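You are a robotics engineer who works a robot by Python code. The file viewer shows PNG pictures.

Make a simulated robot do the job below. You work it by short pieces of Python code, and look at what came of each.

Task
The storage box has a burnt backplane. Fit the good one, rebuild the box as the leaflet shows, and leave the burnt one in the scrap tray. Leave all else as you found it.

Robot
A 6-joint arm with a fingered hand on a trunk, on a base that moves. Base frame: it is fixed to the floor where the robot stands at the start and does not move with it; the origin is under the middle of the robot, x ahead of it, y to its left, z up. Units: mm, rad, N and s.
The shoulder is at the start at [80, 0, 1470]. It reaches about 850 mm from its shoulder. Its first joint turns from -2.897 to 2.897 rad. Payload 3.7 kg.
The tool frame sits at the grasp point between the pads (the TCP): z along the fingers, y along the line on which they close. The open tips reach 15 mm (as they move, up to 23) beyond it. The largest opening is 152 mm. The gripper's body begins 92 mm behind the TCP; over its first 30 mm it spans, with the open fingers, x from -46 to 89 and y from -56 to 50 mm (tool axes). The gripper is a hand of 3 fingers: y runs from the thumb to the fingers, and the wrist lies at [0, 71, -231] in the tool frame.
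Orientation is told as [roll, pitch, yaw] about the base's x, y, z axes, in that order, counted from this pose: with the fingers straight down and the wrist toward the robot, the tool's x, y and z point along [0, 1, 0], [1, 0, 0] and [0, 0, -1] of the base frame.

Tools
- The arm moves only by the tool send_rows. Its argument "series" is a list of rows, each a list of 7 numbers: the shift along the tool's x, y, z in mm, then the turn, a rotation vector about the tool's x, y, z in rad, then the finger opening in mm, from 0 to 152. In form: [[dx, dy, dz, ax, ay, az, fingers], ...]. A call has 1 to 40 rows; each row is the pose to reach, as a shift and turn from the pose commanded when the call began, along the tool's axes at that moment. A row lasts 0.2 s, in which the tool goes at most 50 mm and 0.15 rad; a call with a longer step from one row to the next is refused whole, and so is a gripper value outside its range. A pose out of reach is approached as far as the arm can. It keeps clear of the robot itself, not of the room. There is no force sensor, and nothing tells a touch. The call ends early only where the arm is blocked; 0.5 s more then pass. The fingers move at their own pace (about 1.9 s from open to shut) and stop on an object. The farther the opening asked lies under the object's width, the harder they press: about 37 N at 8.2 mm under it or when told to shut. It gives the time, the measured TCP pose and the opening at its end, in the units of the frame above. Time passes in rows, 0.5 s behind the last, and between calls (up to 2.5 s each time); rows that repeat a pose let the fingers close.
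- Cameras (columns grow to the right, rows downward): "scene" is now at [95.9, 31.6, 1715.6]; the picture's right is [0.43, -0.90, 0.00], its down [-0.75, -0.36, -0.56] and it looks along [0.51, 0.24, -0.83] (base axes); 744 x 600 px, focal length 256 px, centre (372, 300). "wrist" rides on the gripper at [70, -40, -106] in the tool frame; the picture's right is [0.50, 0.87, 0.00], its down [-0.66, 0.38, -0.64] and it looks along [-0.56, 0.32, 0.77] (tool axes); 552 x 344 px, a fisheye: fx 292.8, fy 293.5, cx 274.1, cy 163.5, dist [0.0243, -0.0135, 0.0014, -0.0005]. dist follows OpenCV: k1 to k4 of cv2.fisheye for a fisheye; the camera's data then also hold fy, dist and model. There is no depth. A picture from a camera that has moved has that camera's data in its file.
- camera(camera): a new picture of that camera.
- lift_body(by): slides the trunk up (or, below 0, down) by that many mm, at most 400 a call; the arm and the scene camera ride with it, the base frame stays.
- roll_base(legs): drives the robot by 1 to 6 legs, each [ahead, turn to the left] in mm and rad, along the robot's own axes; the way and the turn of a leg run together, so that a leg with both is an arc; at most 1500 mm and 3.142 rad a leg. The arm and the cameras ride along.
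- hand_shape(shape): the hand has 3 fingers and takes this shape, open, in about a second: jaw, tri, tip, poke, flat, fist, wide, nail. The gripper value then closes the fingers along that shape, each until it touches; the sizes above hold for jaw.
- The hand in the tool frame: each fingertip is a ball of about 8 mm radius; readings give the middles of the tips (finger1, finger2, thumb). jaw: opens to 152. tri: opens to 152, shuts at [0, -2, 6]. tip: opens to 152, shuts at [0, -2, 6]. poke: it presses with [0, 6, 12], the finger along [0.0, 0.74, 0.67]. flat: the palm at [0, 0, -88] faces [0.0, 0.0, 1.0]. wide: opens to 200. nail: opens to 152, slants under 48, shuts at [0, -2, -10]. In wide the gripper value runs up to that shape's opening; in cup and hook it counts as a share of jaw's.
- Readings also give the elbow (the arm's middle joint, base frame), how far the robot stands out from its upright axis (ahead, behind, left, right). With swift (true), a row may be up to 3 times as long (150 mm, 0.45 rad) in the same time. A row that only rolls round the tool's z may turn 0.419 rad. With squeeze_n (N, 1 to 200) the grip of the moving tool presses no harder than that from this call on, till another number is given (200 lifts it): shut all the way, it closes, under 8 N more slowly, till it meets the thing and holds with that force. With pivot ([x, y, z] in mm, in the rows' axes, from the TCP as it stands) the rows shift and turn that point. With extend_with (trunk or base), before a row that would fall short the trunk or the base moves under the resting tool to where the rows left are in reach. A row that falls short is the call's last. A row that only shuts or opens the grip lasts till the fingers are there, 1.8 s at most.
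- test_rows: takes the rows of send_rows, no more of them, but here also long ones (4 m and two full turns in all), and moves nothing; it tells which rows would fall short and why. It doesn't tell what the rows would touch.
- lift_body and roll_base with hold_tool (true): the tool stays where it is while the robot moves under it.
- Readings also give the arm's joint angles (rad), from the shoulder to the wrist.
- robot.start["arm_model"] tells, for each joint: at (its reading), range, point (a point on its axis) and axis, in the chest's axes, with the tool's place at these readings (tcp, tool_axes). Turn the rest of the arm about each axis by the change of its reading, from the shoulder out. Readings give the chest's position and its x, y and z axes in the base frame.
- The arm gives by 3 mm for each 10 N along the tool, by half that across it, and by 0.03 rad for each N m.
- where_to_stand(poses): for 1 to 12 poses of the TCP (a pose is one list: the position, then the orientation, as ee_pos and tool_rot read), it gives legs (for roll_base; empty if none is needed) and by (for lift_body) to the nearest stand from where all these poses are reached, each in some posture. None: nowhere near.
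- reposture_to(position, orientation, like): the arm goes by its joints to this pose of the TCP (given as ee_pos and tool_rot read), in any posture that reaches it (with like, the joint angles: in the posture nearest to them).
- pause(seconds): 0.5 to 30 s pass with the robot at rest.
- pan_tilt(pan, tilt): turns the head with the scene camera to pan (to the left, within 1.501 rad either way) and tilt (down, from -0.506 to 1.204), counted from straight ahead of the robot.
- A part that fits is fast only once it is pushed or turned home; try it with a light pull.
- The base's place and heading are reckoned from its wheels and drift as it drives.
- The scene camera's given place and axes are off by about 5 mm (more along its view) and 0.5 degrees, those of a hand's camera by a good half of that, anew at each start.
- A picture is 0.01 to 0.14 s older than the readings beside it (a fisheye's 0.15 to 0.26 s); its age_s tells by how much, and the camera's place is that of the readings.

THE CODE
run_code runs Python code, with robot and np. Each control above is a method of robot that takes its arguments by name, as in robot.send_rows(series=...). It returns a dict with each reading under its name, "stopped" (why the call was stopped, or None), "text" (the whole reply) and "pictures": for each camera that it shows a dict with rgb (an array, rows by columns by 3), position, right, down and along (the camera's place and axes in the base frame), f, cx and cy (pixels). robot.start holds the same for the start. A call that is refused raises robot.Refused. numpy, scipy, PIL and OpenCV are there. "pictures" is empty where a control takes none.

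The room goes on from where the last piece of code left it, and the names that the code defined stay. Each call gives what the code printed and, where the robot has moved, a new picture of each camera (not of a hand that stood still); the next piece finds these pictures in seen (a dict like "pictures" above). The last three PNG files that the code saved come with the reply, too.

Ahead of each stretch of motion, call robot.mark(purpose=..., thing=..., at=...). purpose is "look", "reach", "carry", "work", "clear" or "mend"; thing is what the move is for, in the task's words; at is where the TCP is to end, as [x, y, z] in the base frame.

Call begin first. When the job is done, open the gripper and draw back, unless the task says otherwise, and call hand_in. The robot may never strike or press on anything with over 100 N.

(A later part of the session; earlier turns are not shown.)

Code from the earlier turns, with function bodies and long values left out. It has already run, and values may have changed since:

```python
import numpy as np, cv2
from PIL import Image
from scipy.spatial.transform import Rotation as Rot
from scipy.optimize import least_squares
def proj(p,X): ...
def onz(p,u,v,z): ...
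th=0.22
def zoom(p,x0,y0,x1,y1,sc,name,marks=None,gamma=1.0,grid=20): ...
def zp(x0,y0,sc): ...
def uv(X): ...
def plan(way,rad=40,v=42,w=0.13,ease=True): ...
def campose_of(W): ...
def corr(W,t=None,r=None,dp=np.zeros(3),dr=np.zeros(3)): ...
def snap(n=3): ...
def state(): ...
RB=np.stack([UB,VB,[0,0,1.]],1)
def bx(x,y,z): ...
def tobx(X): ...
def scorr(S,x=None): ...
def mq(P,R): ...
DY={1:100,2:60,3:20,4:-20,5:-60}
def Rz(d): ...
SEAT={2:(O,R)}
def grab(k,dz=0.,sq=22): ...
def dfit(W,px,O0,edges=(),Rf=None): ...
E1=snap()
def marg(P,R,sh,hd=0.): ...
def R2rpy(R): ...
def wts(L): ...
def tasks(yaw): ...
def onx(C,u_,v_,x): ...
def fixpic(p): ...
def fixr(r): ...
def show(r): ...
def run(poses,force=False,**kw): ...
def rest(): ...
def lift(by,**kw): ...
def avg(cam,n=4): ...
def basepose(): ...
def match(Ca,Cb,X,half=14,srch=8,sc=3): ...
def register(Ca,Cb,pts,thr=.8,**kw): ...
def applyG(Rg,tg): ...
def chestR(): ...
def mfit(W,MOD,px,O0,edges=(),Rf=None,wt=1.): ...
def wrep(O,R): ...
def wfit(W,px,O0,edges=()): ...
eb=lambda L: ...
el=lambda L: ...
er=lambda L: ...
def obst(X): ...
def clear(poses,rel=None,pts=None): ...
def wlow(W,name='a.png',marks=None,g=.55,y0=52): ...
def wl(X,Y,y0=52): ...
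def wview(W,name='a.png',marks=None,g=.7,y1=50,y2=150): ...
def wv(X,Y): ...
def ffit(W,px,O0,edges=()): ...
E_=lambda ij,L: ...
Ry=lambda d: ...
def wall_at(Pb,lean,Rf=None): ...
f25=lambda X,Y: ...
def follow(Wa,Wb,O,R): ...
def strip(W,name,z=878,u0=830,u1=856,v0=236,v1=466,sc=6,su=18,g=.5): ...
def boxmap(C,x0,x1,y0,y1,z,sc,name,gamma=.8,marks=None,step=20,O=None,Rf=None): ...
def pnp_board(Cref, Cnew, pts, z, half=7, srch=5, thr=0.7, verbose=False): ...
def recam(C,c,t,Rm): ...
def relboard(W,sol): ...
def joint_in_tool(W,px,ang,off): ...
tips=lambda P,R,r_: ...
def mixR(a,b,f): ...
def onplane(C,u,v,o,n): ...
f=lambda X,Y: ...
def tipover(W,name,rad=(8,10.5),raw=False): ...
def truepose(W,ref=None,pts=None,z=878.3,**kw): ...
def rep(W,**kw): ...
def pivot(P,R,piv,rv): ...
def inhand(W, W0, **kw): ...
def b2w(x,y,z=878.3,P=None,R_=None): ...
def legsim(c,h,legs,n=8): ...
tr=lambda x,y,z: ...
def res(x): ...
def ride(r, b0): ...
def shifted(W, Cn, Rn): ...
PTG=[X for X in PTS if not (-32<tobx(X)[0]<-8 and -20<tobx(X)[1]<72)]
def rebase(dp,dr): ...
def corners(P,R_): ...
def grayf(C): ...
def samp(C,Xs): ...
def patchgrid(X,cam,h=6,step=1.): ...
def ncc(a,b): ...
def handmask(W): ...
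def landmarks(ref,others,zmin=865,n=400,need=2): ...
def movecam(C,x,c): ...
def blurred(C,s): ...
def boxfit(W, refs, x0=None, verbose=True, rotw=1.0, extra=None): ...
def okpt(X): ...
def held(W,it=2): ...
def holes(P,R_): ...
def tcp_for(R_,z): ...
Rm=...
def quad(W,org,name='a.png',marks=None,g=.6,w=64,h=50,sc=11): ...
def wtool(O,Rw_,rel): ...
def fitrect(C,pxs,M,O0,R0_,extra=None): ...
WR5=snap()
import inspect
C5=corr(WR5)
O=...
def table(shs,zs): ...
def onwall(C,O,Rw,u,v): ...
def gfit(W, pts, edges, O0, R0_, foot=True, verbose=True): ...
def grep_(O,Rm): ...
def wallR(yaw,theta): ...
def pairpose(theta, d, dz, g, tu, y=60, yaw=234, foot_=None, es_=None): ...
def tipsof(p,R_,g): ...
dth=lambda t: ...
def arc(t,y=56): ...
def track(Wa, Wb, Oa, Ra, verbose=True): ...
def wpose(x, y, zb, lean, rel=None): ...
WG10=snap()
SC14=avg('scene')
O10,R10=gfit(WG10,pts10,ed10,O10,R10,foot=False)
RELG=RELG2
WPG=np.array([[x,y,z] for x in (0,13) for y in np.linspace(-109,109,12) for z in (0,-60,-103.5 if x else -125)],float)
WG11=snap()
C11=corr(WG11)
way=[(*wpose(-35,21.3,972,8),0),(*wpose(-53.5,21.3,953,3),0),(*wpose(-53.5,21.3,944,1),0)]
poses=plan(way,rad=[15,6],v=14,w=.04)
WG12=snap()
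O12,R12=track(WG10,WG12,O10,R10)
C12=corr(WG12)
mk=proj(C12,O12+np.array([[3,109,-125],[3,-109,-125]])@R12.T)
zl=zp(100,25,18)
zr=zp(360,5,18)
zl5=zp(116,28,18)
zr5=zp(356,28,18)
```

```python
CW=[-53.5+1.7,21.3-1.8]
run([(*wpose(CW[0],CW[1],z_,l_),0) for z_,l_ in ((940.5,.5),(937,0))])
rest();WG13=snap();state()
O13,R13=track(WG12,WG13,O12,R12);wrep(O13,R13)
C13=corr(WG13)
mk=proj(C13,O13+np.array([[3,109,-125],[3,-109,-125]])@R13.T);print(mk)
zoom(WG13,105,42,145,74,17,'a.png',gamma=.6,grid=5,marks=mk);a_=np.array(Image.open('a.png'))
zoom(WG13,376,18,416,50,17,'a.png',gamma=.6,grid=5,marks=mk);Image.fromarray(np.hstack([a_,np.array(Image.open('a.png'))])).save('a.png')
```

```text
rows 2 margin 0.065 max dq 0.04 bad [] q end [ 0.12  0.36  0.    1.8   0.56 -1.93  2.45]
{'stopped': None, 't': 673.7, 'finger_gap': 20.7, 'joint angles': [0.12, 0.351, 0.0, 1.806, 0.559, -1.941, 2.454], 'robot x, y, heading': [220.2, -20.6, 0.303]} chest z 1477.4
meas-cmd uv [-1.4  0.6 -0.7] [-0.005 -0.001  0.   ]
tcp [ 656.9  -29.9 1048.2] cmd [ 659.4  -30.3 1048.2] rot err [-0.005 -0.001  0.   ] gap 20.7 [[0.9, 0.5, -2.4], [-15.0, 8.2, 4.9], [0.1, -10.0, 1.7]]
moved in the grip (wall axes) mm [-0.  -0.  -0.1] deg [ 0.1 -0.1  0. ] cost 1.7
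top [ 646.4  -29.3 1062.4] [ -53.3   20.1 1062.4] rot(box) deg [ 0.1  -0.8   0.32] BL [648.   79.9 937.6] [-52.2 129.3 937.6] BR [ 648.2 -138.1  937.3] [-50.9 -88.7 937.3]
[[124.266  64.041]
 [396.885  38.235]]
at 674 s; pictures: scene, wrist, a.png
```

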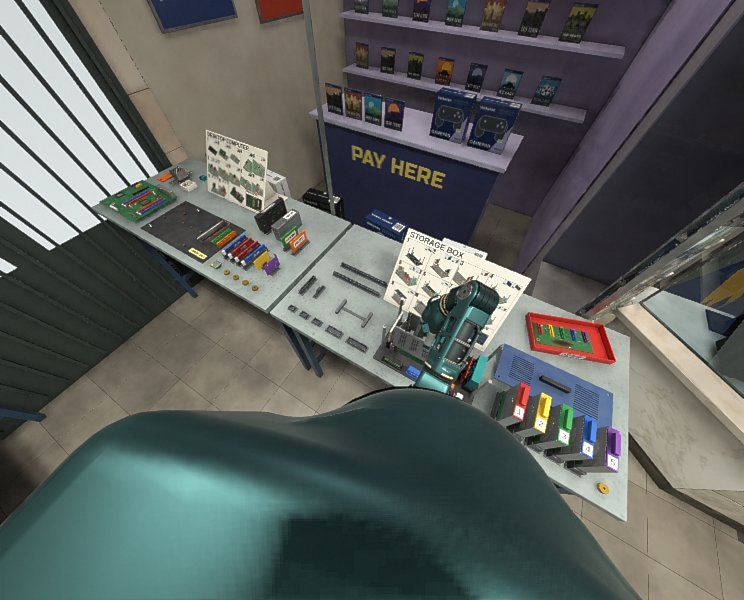

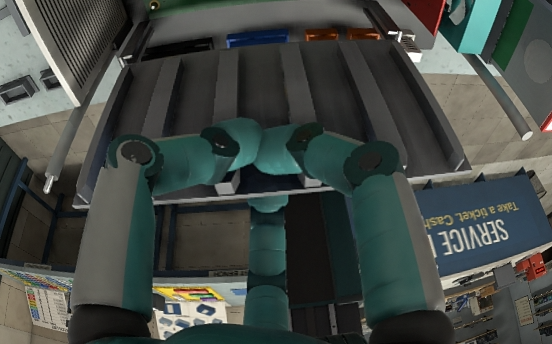

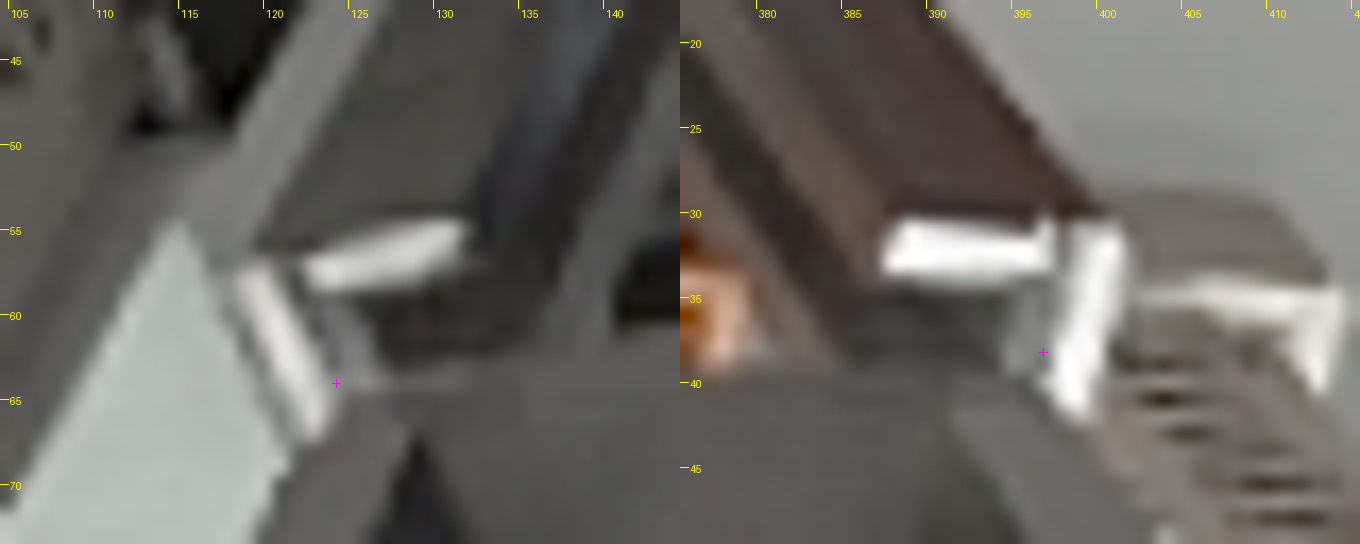

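```python
zl=zp(105,42,17);zr=lambda X,Y:zp(376,18,17)(X-680,Y)
for lab,q in (('L rear lip',zl(388,257)),('L web',zl(286,350)),('R rear lip',zr(968,250)),('R web',zr(1085,322))):
    print(lab,np.round(q,1),tobx(onz(C13,*q,933.)))
for lab,q in (('BL inner',(125.06,64.06)),('BR inner',(396.44,40.06))): print(lab,tobx(onz(C13,*q,937.4)))
```

```text
L rear lip [127.3  56.6] [-45.6 126.6 933. ]
L web [121.3  62.1] [-49.5 133.9 933. ]
R rear lip [392.4  32.2] [-44.9 -85.8 933. ]
R web [399.3  36.4] [-48.7 -92.8 933. ]
BL inner [-49.5 128.9 937.4]
BR inner [-49.6 -88.6 937.4]
at 674 s; pictures: none, as the robot has not moved
```

```python
run([(*wpose(CW[0],CW[1]+.3,z_,-.3),0) for z_ in (934,930,926,921,916)])
rest();WG14=snap();state()
O14,R14=track(WG13,WG14,O13,R13);wrep(O14,R14)
zoom(WG14,0,0,552,344,2.5,'a.png',gamma=.7)
```

```text
rows 5 margin 0.08 max dq 0.03 bad [] q end [ 0.12  0.34  0.    1.74  0.55 -1.87  2.41]
{'stopped': None, 't': 675.7, 'finger_gap': 20.7, 'joint angles': [0.115, 0.332, 0.0, 1.751, 0.539, -1.883, 2.416], 'robot x, y, heading': [220.2, -20.6, 0.303]} chest z 1477.4
meas-cmd uv [-1.5  1.7 -0.4] [-0.007  0.001  0.001]
tcp [ 658.4  -28.3 1026.6] cmd [ 660.   -30.  1027.1] rot err [-0.007  0.001  0.001] gap 20.7 [[0.9, 0.5, -2.4], [-15.0, 8.2, 4.9], [0.1, -10.0, 1.7]]
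moved in the grip (wall axes) mm [-0.1 -0.1 -0.1] deg [ 0.2 -0.4 -0. ] cost 1.81
top [ 645.3  -28.7 1041.8] [ -54.4   20.7 1041.8] rot(box) deg [ 0.04 -0.7   0.28] BL [646.8  80.3 916.9] [-53.4 129.7 916.9] BR [ 646.9 -137.7  916.7] [-52.3 -88.3 916.7]
at 676 s; pictures: scene, wrist, a.png
```

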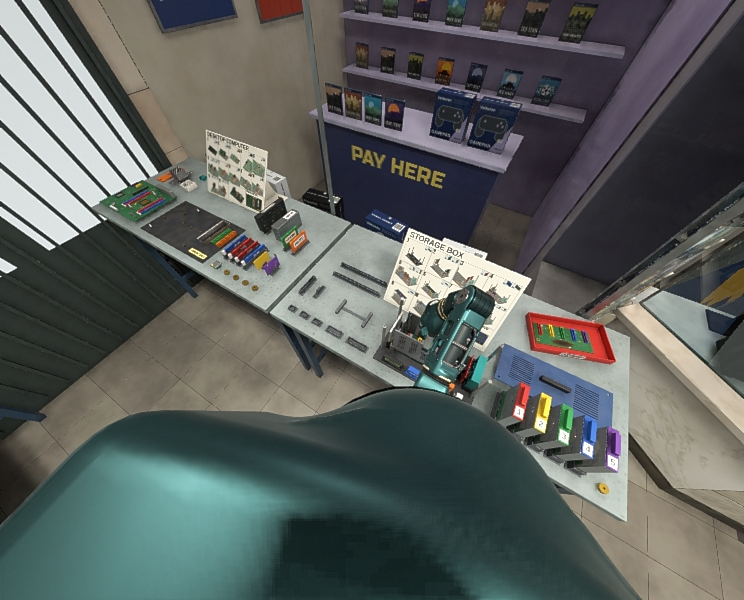

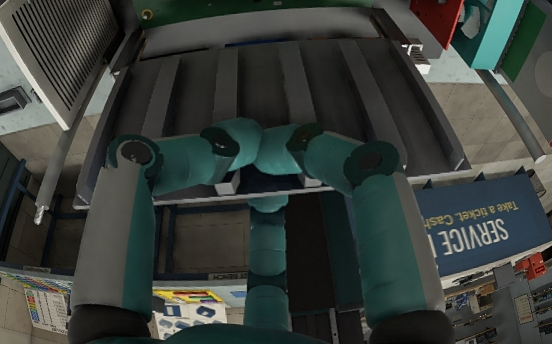

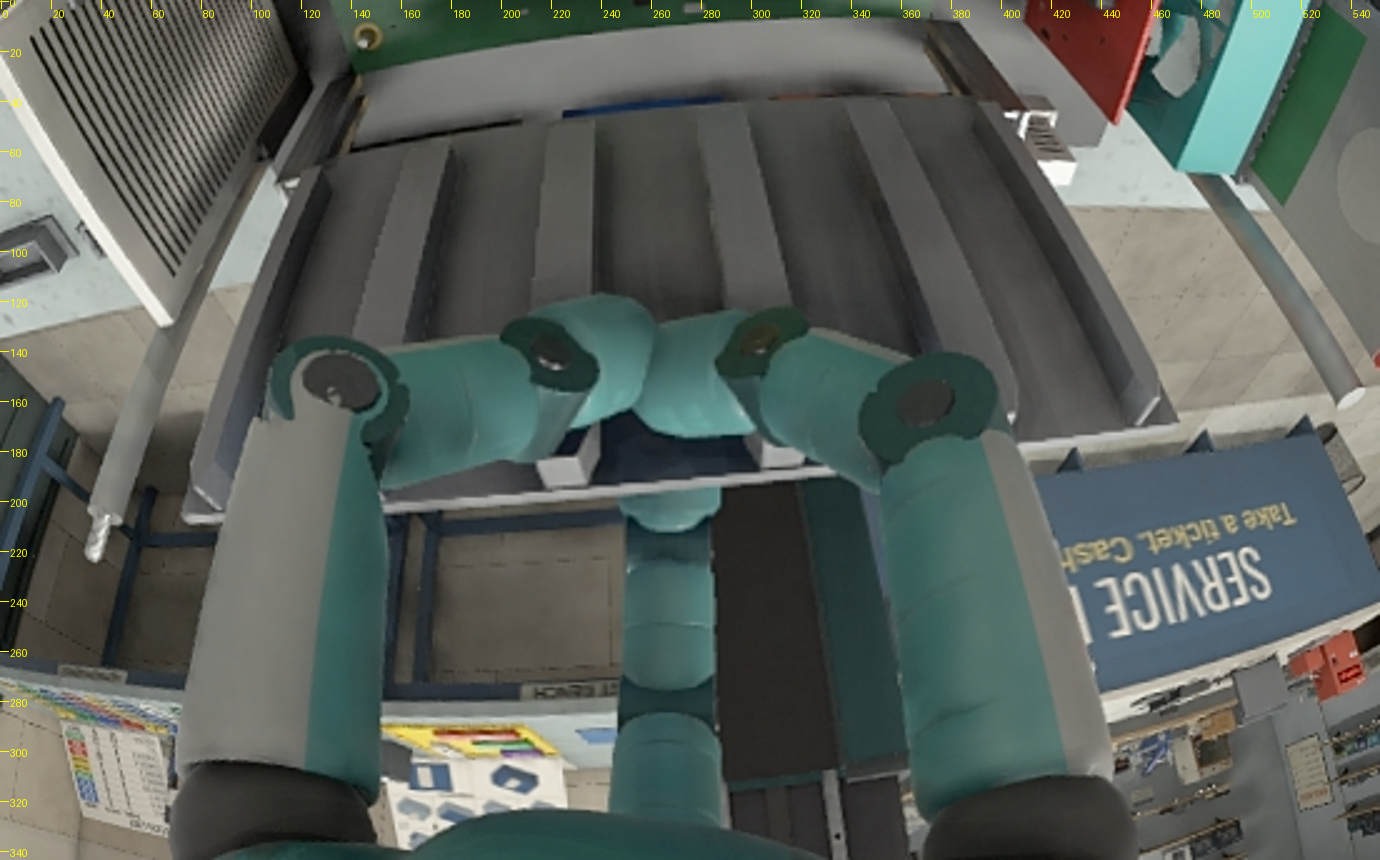

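```python
poses=plan([(*wpose(CW[0],CW[1]+.3,873,-.7),0)],v=8)
run(poses)
robot.mark(purpose="work",thing="front side wall",at=wpose(CW[0],CW[1]+.3,865,-.7)[0].tolist())
run([(*wpose(CW[0],CW[1]+.3,z_,-.7),0) for z_ in (870,867,864.8)])
rest();WG15=snap();state()
O15,R15=track(WG14,WG15,O14,R14);wrep(O15,R15)
zoom(WG15,0,0,552,344,2.5,'a.png',gamma=.6)
```

```text
rows 8 margin 0.14 max dq 0.02 bad [] q end [ 0.12  0.31  0.    1.61  0.53 -1.75  2.33]
{'stopped': None, 't': 678.3, 'finger_gap': 20.8, 'joint angles': [0.115, 0.298, 0.0, 1.628, 0.522, -1.756, 2.342], 'robot x, y, heading': [220.2, -20.6, 0.303]} chest z 1477.4
meas-cmd uv [-2.5 -0.1 -0.5] [-0.008  0.004 -0.   ]
rows 3 margin 0.268 max dq 0.02 bad [] q end [ 0.12  0.3   0.    1.59  0.53 -1.72  2.32]
{'stopped': None, 't': 679.0, 'finger_gap': 21.0, 'joint angles': [0.115, 0.302, 0.0, 1.607, 0.52, -1.738, 2.33], 'robot x, y, heading': [220.2, -20.6, 0.303]} chest z 1478.2
meas-cmd uv [-0.5  0.6  4.5] [-0.007  0.002  0.   ]
tcp [660.8 -29.3 980.2] cmd [660.8 -30.  975.8] rot err [-0.007  0.002  0.002] gap 21.0 [[0.9, 0.5, -2.4], [-15.0, 8.2, 4.9], [0.1, -10.0, 1.7]]
moved in the grip (wall axes) mm [0.1 0.  0.8] deg [-0.3  0.6 -0.1] cost 2.39
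top [646.5 -29.  995.3] [-53.1  20.4 995.3] rot(box) deg [-0.14  0.32  0.08] BL [646.2  79.7 870. ] [-54.  129.1 870. ] BR [ 645.5 -138.3  870.5] [-53.7 -88.9 870.5]
at 680 s; pictures: scene, wrist, a.png
```

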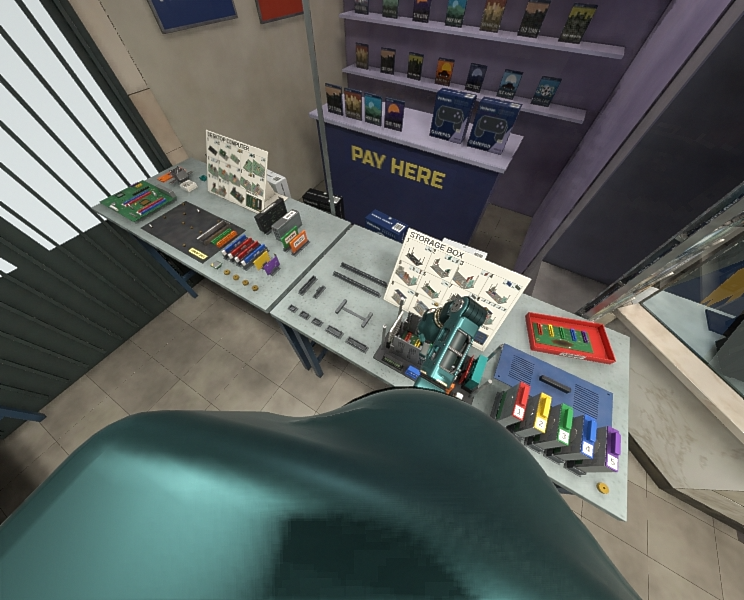

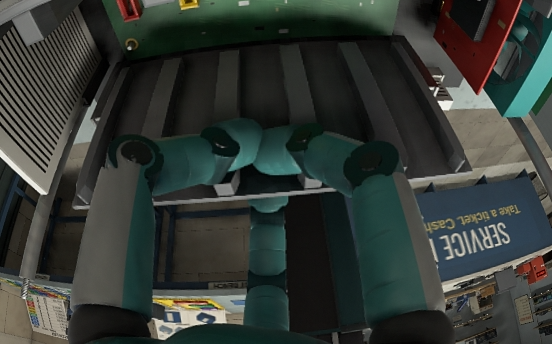

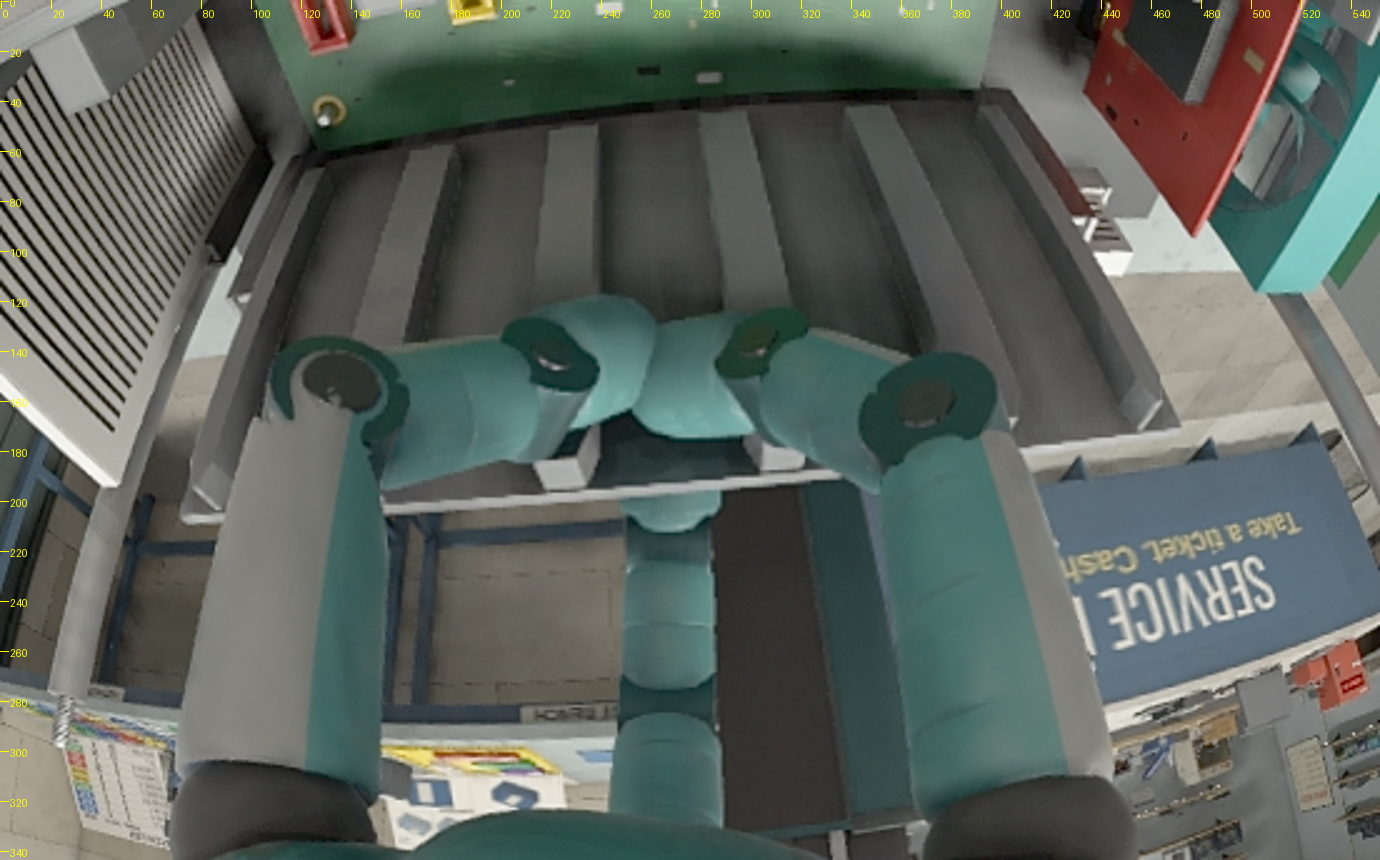

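```python
names=['D1','D2','D4','D8','G1','G1b','E1','H1W','E2']
ims=[(255*(globals()[n]['rgb']/255.)**.7).astype(np.uint8) for n in names]
Image.fromarray(np.vstack([np.hstack(ims[i:i+3]) for i in range(0,len(ims),3)])).save('a.png');print(names)
for n in names: print(n,tobx(globals()[n]['cmd'][0]),uv(globals()[n]['cmd'][0]),np.degrees(R2rpy(globals()[n]['cmd'][1])-np.array([0,0,th])).round(1),globals()[n]['read']['chest position'][2])
zoom(SC14,480,370,640,510,8,'b.png',gamma=.8)
```

```text
['D1', 'D2', 'D4', 'D8', 'G1', 'G1b', 'E1', 'H1W', 'E2']
D1 [   6.   -55.8 1036. ] [ 705.3 -105.5 1036. ] [   0.     0.  -150.3] 1479.5
D2 [   6.   -55.8 1036. ] [ 705.3 -105.5 1036. ] [   0.     0.  -150.3] 1480.3
D4 [   5.8  -50.7 1172.7] [ 705.1 -100.4 1172.7] [   8.4   -1.4 -150.4] 1478.8
D8 [ -44.7 -470.1 1016.2] [ 652.8 -519.5 1016.2] [   9.4   -5.8 -150.7] 1478.5
G1 [   1.5  104.5 1037. ] [ 701.5   54.9 1037. ] [   0.     0.  -150.3] 1478.2
G1b [   1.5  110.9 1054.6] [ 701.6   61.2 1054.6] [   1.7   -1.  -150.3] 1477.8
E1 [   1.5  108.7 1168. ] [ 701.5   59.1 1168. ] [   1.7   -1.  -150.3] 1479.0
H1W [ -48.1 -251.4 1018.2] [ 650.3 -300.9 1018.2] [   2.2   -4.9 -151.2] 1478.9
E2 [   1.    31.3 1168.5] [ 700.7  -18.3 1168.5] [   7.    -4.  -150.5] 1479.9
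at 680 s; pictures: a.png, b.png
```

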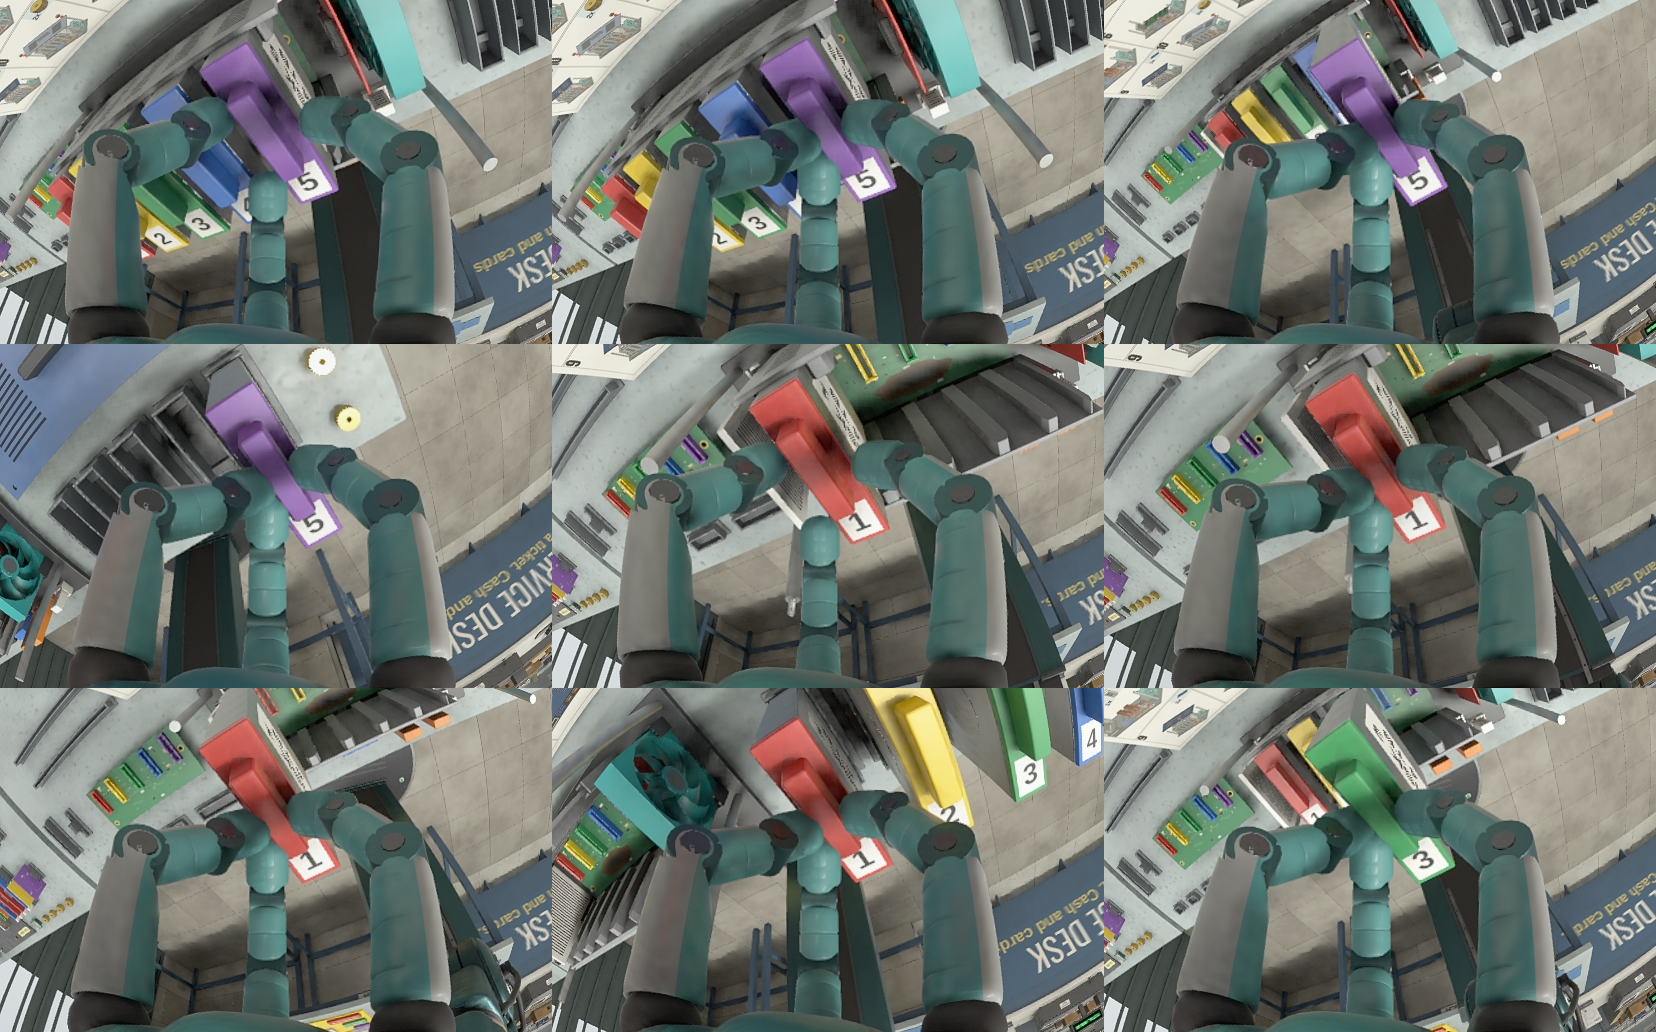

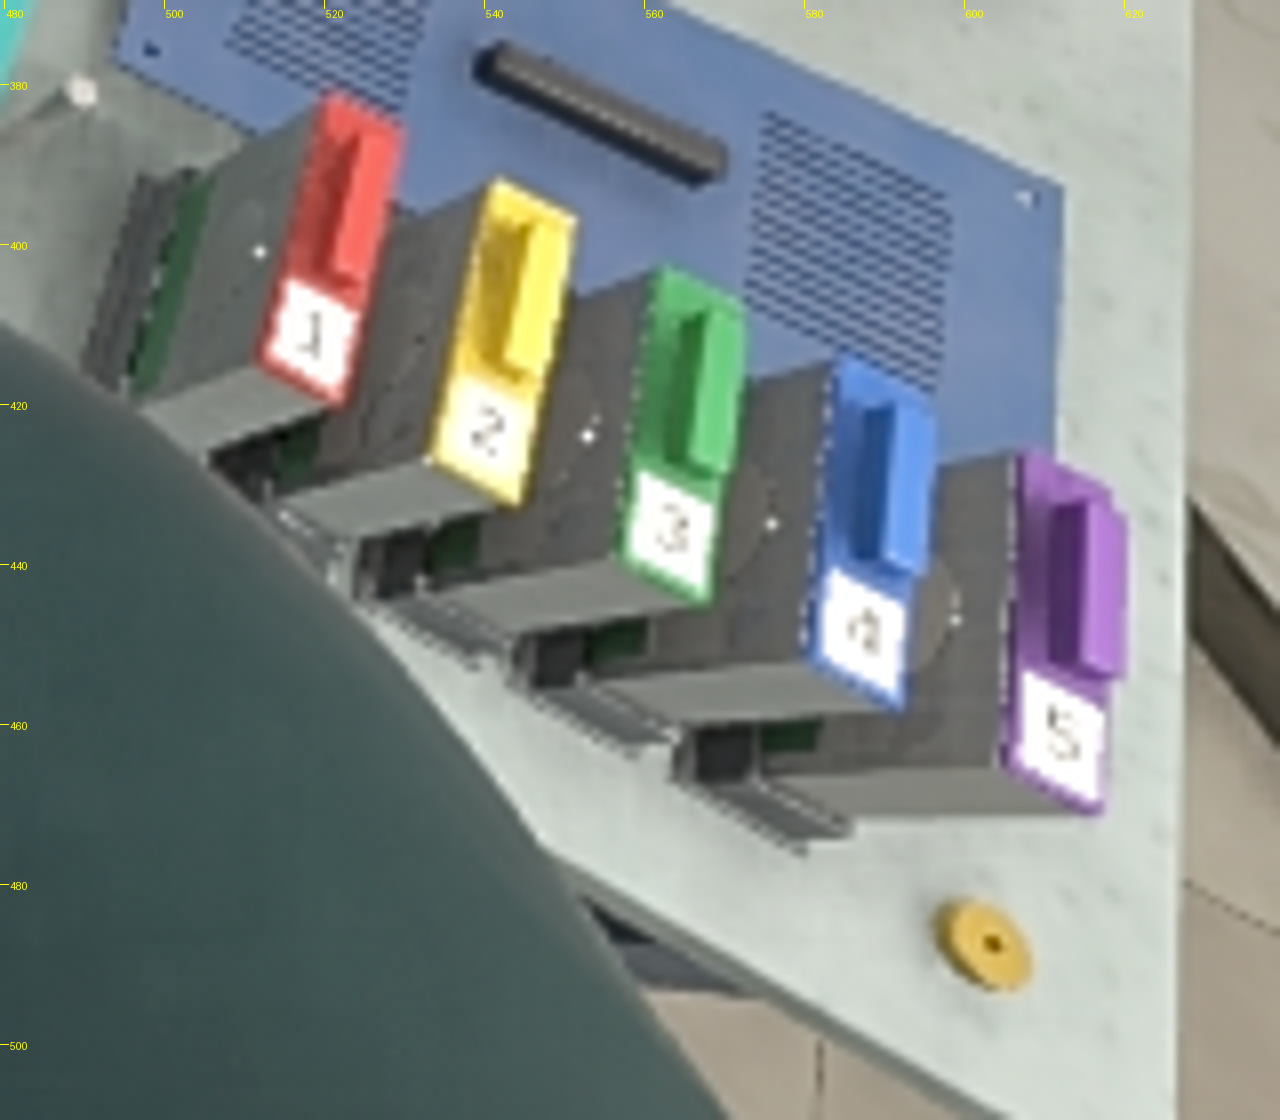

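```python
from scipy.ndimage import map_coordinates as mc
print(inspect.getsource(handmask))
HL_,HW_=50.4,12.8
DEDGES=[((HL_,HW_,0),(HL_,-HW_,0),8,1.),((HL_,-HW_,0),(-HL_,-HW_,0),24,1.),((-HL_,-HW_,0),(-HL_,HW_,0),8,1.),((-HL_,HW_,0),(HL_,HW_,0),24,1.),
        ((50.4,12.3,-8),(50.4,12.3,-131),14,1.),((50.4,-12.3,-8),(50.4,-12.3,-131),14,.6),((50.4,12.3,-131),(50.4,-12.3,-131),6,.7)]
def seg_box(o,X,lo,hi):
    d=X-o;t0=(lo-o)/d;t1=(hi-o)/d;return (np.minimum(t0,t1).max(-1)<np.minimum(np.maximum(t0,t1).min(-1),.995))
def efit(W,O0,R0_,edges=None,wins=(7,4,2.5,1.5),prior=(.03,.05),name=None,zmin=-1e9,box=(170,0,370,230)):
    C=corr(W);img=cv2.GaussianBlur((W['rgb']/255.).astype(np.float32)**.7,(0,0),.6);hm=handmask(W);O,Rm=O0.copy(),R0_.copy()
    M=[];D=[];Wt=[]
    for a,b,n,w in (DEDGES if edges is None else edges):
        a,b=np.array(a,float),np.array(b,float)
        for t in (np.arange(n)+.5)/n*.9+.05: M.append(a+t*(b-a));D.append((b-a)/np.linalg.norm(b-a));Wt.append(w)
    M,D,Wt=np.array(M),np.array(D),np.array(Wt);x=np.zeros(6)
    for win in wins:
        X=O+M@Rm.T;q=proj(C,X);t=proj(C,X+D@Rm.T)-q;t/=np.linalg.norm(t,axis=1,keepdims=True);n=np.stack([-t[:,1],t[:,0]],1)
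        o=(C['position']-O)@Rm
        ok=(q[:,0]>3)&(q[:,0]<548)&(q[:,1]>2)&(q[:,1]<340)&(X[:,2]>zmin)
        if edges is None: ok&=~seg_box(o,M,np.array([-16,-7,.3]),np.array([38,7,17.5]))&~seg_box(o,M,np.array([-50,-12.,-131]),np.array([50,12.,-.5]))
        ok[ok]&=~hm[q[ok,1].round().astype(int),q[ok,0].round().astype(int)]
        s=np.arange(-win-1,win+1.01,.25);Pq=q[:,None]+s[None,:,None]*n[:,None]
        pr=sum(np.stack([mc(img[...,c],[Pq[...,1]+k*t[:,None,1],Pq[...,0]+k*t[:,None,0]],order=1,mode='nearest') for c in range(3)],-1) for k in (-1,0,1))/3
        gr=np.linalg.norm(pr[:,4:]-pr[:,:-4],axis=-1);ss=s[2:-2];j=(gr*np.exp(-.5*(ss/win/1.2)**2)).argmax(1);gm=gr[np.arange(len(j)),j]
        ok&=(gm>.02)&(j>0)&(j<len(ss)-1);tg_=q+ss[j][:,None]*n;w=Wt*np.minimum(1,gm/.08)
        def f_(x):
            Rr=Rot.from_rotvec(x[3:]/100).as_matrix()@R0_;e=((proj(C,O0+x[:3]+M[ok]@Rr.T)-tg_[ok])*n[ok]).sum(1)*w[ok]
            return np.r_[e,x[:3]*prior[0],x[3:]*prior[1]]
        so=least_squares(f_,x,loss='cauchy',f_scale=max(.5,win/4));x=so.x;O,Rm=O0+x[:3],Rot.from_rotvec(x[3:]/100).as_matrix()@R0_
    e=so.fun[:-6];print('efit n',ok.sum(),'median',np.median(np.abs(e)).round(2),'>1px',(np.abs(e)>1).sum(),end=' | ')
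    if name: zoom(W,*box,5.5,name,gamma=.6,grid=10,marks=proj(C,O+M[ok]@Rm.T))
    return O,Rm
def drep(O,Rm):
    print('top box',tobx(O),'uv',uv(O)[:2],'rot deg',np.degrees(Rot.from_matrix(RB.T@Rm).as_rotvec()).round(1),'bottom box',tobx(O+Rm@[0,0,-131]))
for nm,k in (('G1',1),('G2',2),('E0',3),('D1',5)):
    W_=globals()[nm];O,Rm=efit(W_,bx(.5,DY[k],1019.5),RB,name='a.png' if k==1 else None,zmin=996);drep(O,Rm)
    pc,Rc=campose_of(W_);print('    tcp in drive',((pc-O)@Rm).round(1),'cmd',tobx(W_['cmd'][0]))
for k in SEAT: drep(*SEAT[k])
O,Rm=efit(E1,bx(.5,100,1151),RB,name='b.png');drep(O,Rm)
```

```text
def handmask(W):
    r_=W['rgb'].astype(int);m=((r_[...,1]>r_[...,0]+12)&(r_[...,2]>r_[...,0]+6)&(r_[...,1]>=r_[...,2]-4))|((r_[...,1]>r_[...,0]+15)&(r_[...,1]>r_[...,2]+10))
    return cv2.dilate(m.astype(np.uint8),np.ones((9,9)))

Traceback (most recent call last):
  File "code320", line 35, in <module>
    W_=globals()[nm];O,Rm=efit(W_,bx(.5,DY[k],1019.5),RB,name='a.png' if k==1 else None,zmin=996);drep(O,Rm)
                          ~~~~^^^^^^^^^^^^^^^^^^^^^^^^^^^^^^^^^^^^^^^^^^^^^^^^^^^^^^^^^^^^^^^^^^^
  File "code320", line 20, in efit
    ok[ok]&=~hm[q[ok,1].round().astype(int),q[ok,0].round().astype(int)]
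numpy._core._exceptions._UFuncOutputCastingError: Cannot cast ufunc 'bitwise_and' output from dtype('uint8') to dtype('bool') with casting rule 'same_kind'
at 680 s; pictures: none, as the robot has not moved
```

```python
def tealmask(W):
    r_=cv2.GaussianBlur(W['rgb'].astype(np.float32),(0,0),.8);a,b,c_=r_[...,0],r_[...,1],r_[...,2]
    m=(b>a*1.2+2)&(c_>a*1.15+2)&(c_>b*.84)&(c_<b*1.08)
    m=cv2.morphologyEx(m.astype(np.uint8),cv2.MORPH_OPEN,np.ones((4,4)));return cv2.dilate(m,np.ones((7,7)))>0
src=inspect.getsource(efit).replace('handmask(W)','tealmask(W)');exec(src)
for nm,k in (('G1',1),('G2',2),('E0',3),('D1',5)):
    W_=globals()[nm];O,Rm=efit(W_,bx(.5,DY[k],1019.5),RB,name={1:'a.png',3:'c.png'}.get(k),zmin=996);drep(O,Rm)
    pc,Rc=campose_of(W_);print('    tcp in drive',((pc-O)@Rm).round(1),'cmd',tobx(W_['cmd'][0]))
for k in SEAT: drep(*SEAT[k])
O,Rm=efit(E1,bx(.5,100,1151),RB,name='b.png');drep(O,Rm)
```

```text
efit n 40 median 0.32 >1px 3 | top box [   0.8  101.9 1016.7] uv [700.8  52.2] rot deg [ 4.  -1.6 -3.3] bottom box [  4.7 110.9 886.1]
    tcp in drive [ 0.7  5.1 17.6] cmd [   1.5  104.5 1037. ]
efit n 41 median 0.04 >1px 0 | top box [   1.7   58.7 1021.5] uv [701.5   9.1] rot deg [ 0.2 -1.5 -0.5] bottom box [  5.1  59.1 890.6]
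    tcp in drive [-0.3  6.2 14.6] cmd [   1.5   64.5 1037. ]
efit n 39 median 0.23 >1px 3 | top box [   3.1   22.1 1018. ] uv [702.7 -27.6] rot deg [ 1.3  0.5 -2.2] bottom box [  2.   25.1 887.1]
    tcp in drive [-3.6  3.8 17. ] cmd [   1.5   24.5 1037. ]
efit n 42 median 0.26 >1px 6 | top box [   2.9  -61.4 1021.4] uv [ 702.1 -111. ] rot deg [-8.3 -3.7 -1. ] bottom box [ 11.2 -80.4 892. ]
    tcp in drive [ 3.4  3.8 13.5] cmd [   6.   -55.8 1036. ]
top box [   0.5   59.7 1019.1] uv [700.3  10.1] rot deg [ 2.7  0.2 -0.2] bottom box [  0.   65.9 888.2]
top box [   0.8  100.2 1017.7] uv [700.8  50.5] rot deg [2.6 0.3 0. ] bottom box [  0.  106.1 886.8]
efit n 51 median 0.28 >1px 5 | top box [   2.4   99.5 1148.4] uv [702.4  49.8] rot deg [ 0.9 -4.8 -0.5] bottom box [  13.3  101.5 1017.9]
at 680 s; pictures: a.png, c.png, b.png
```

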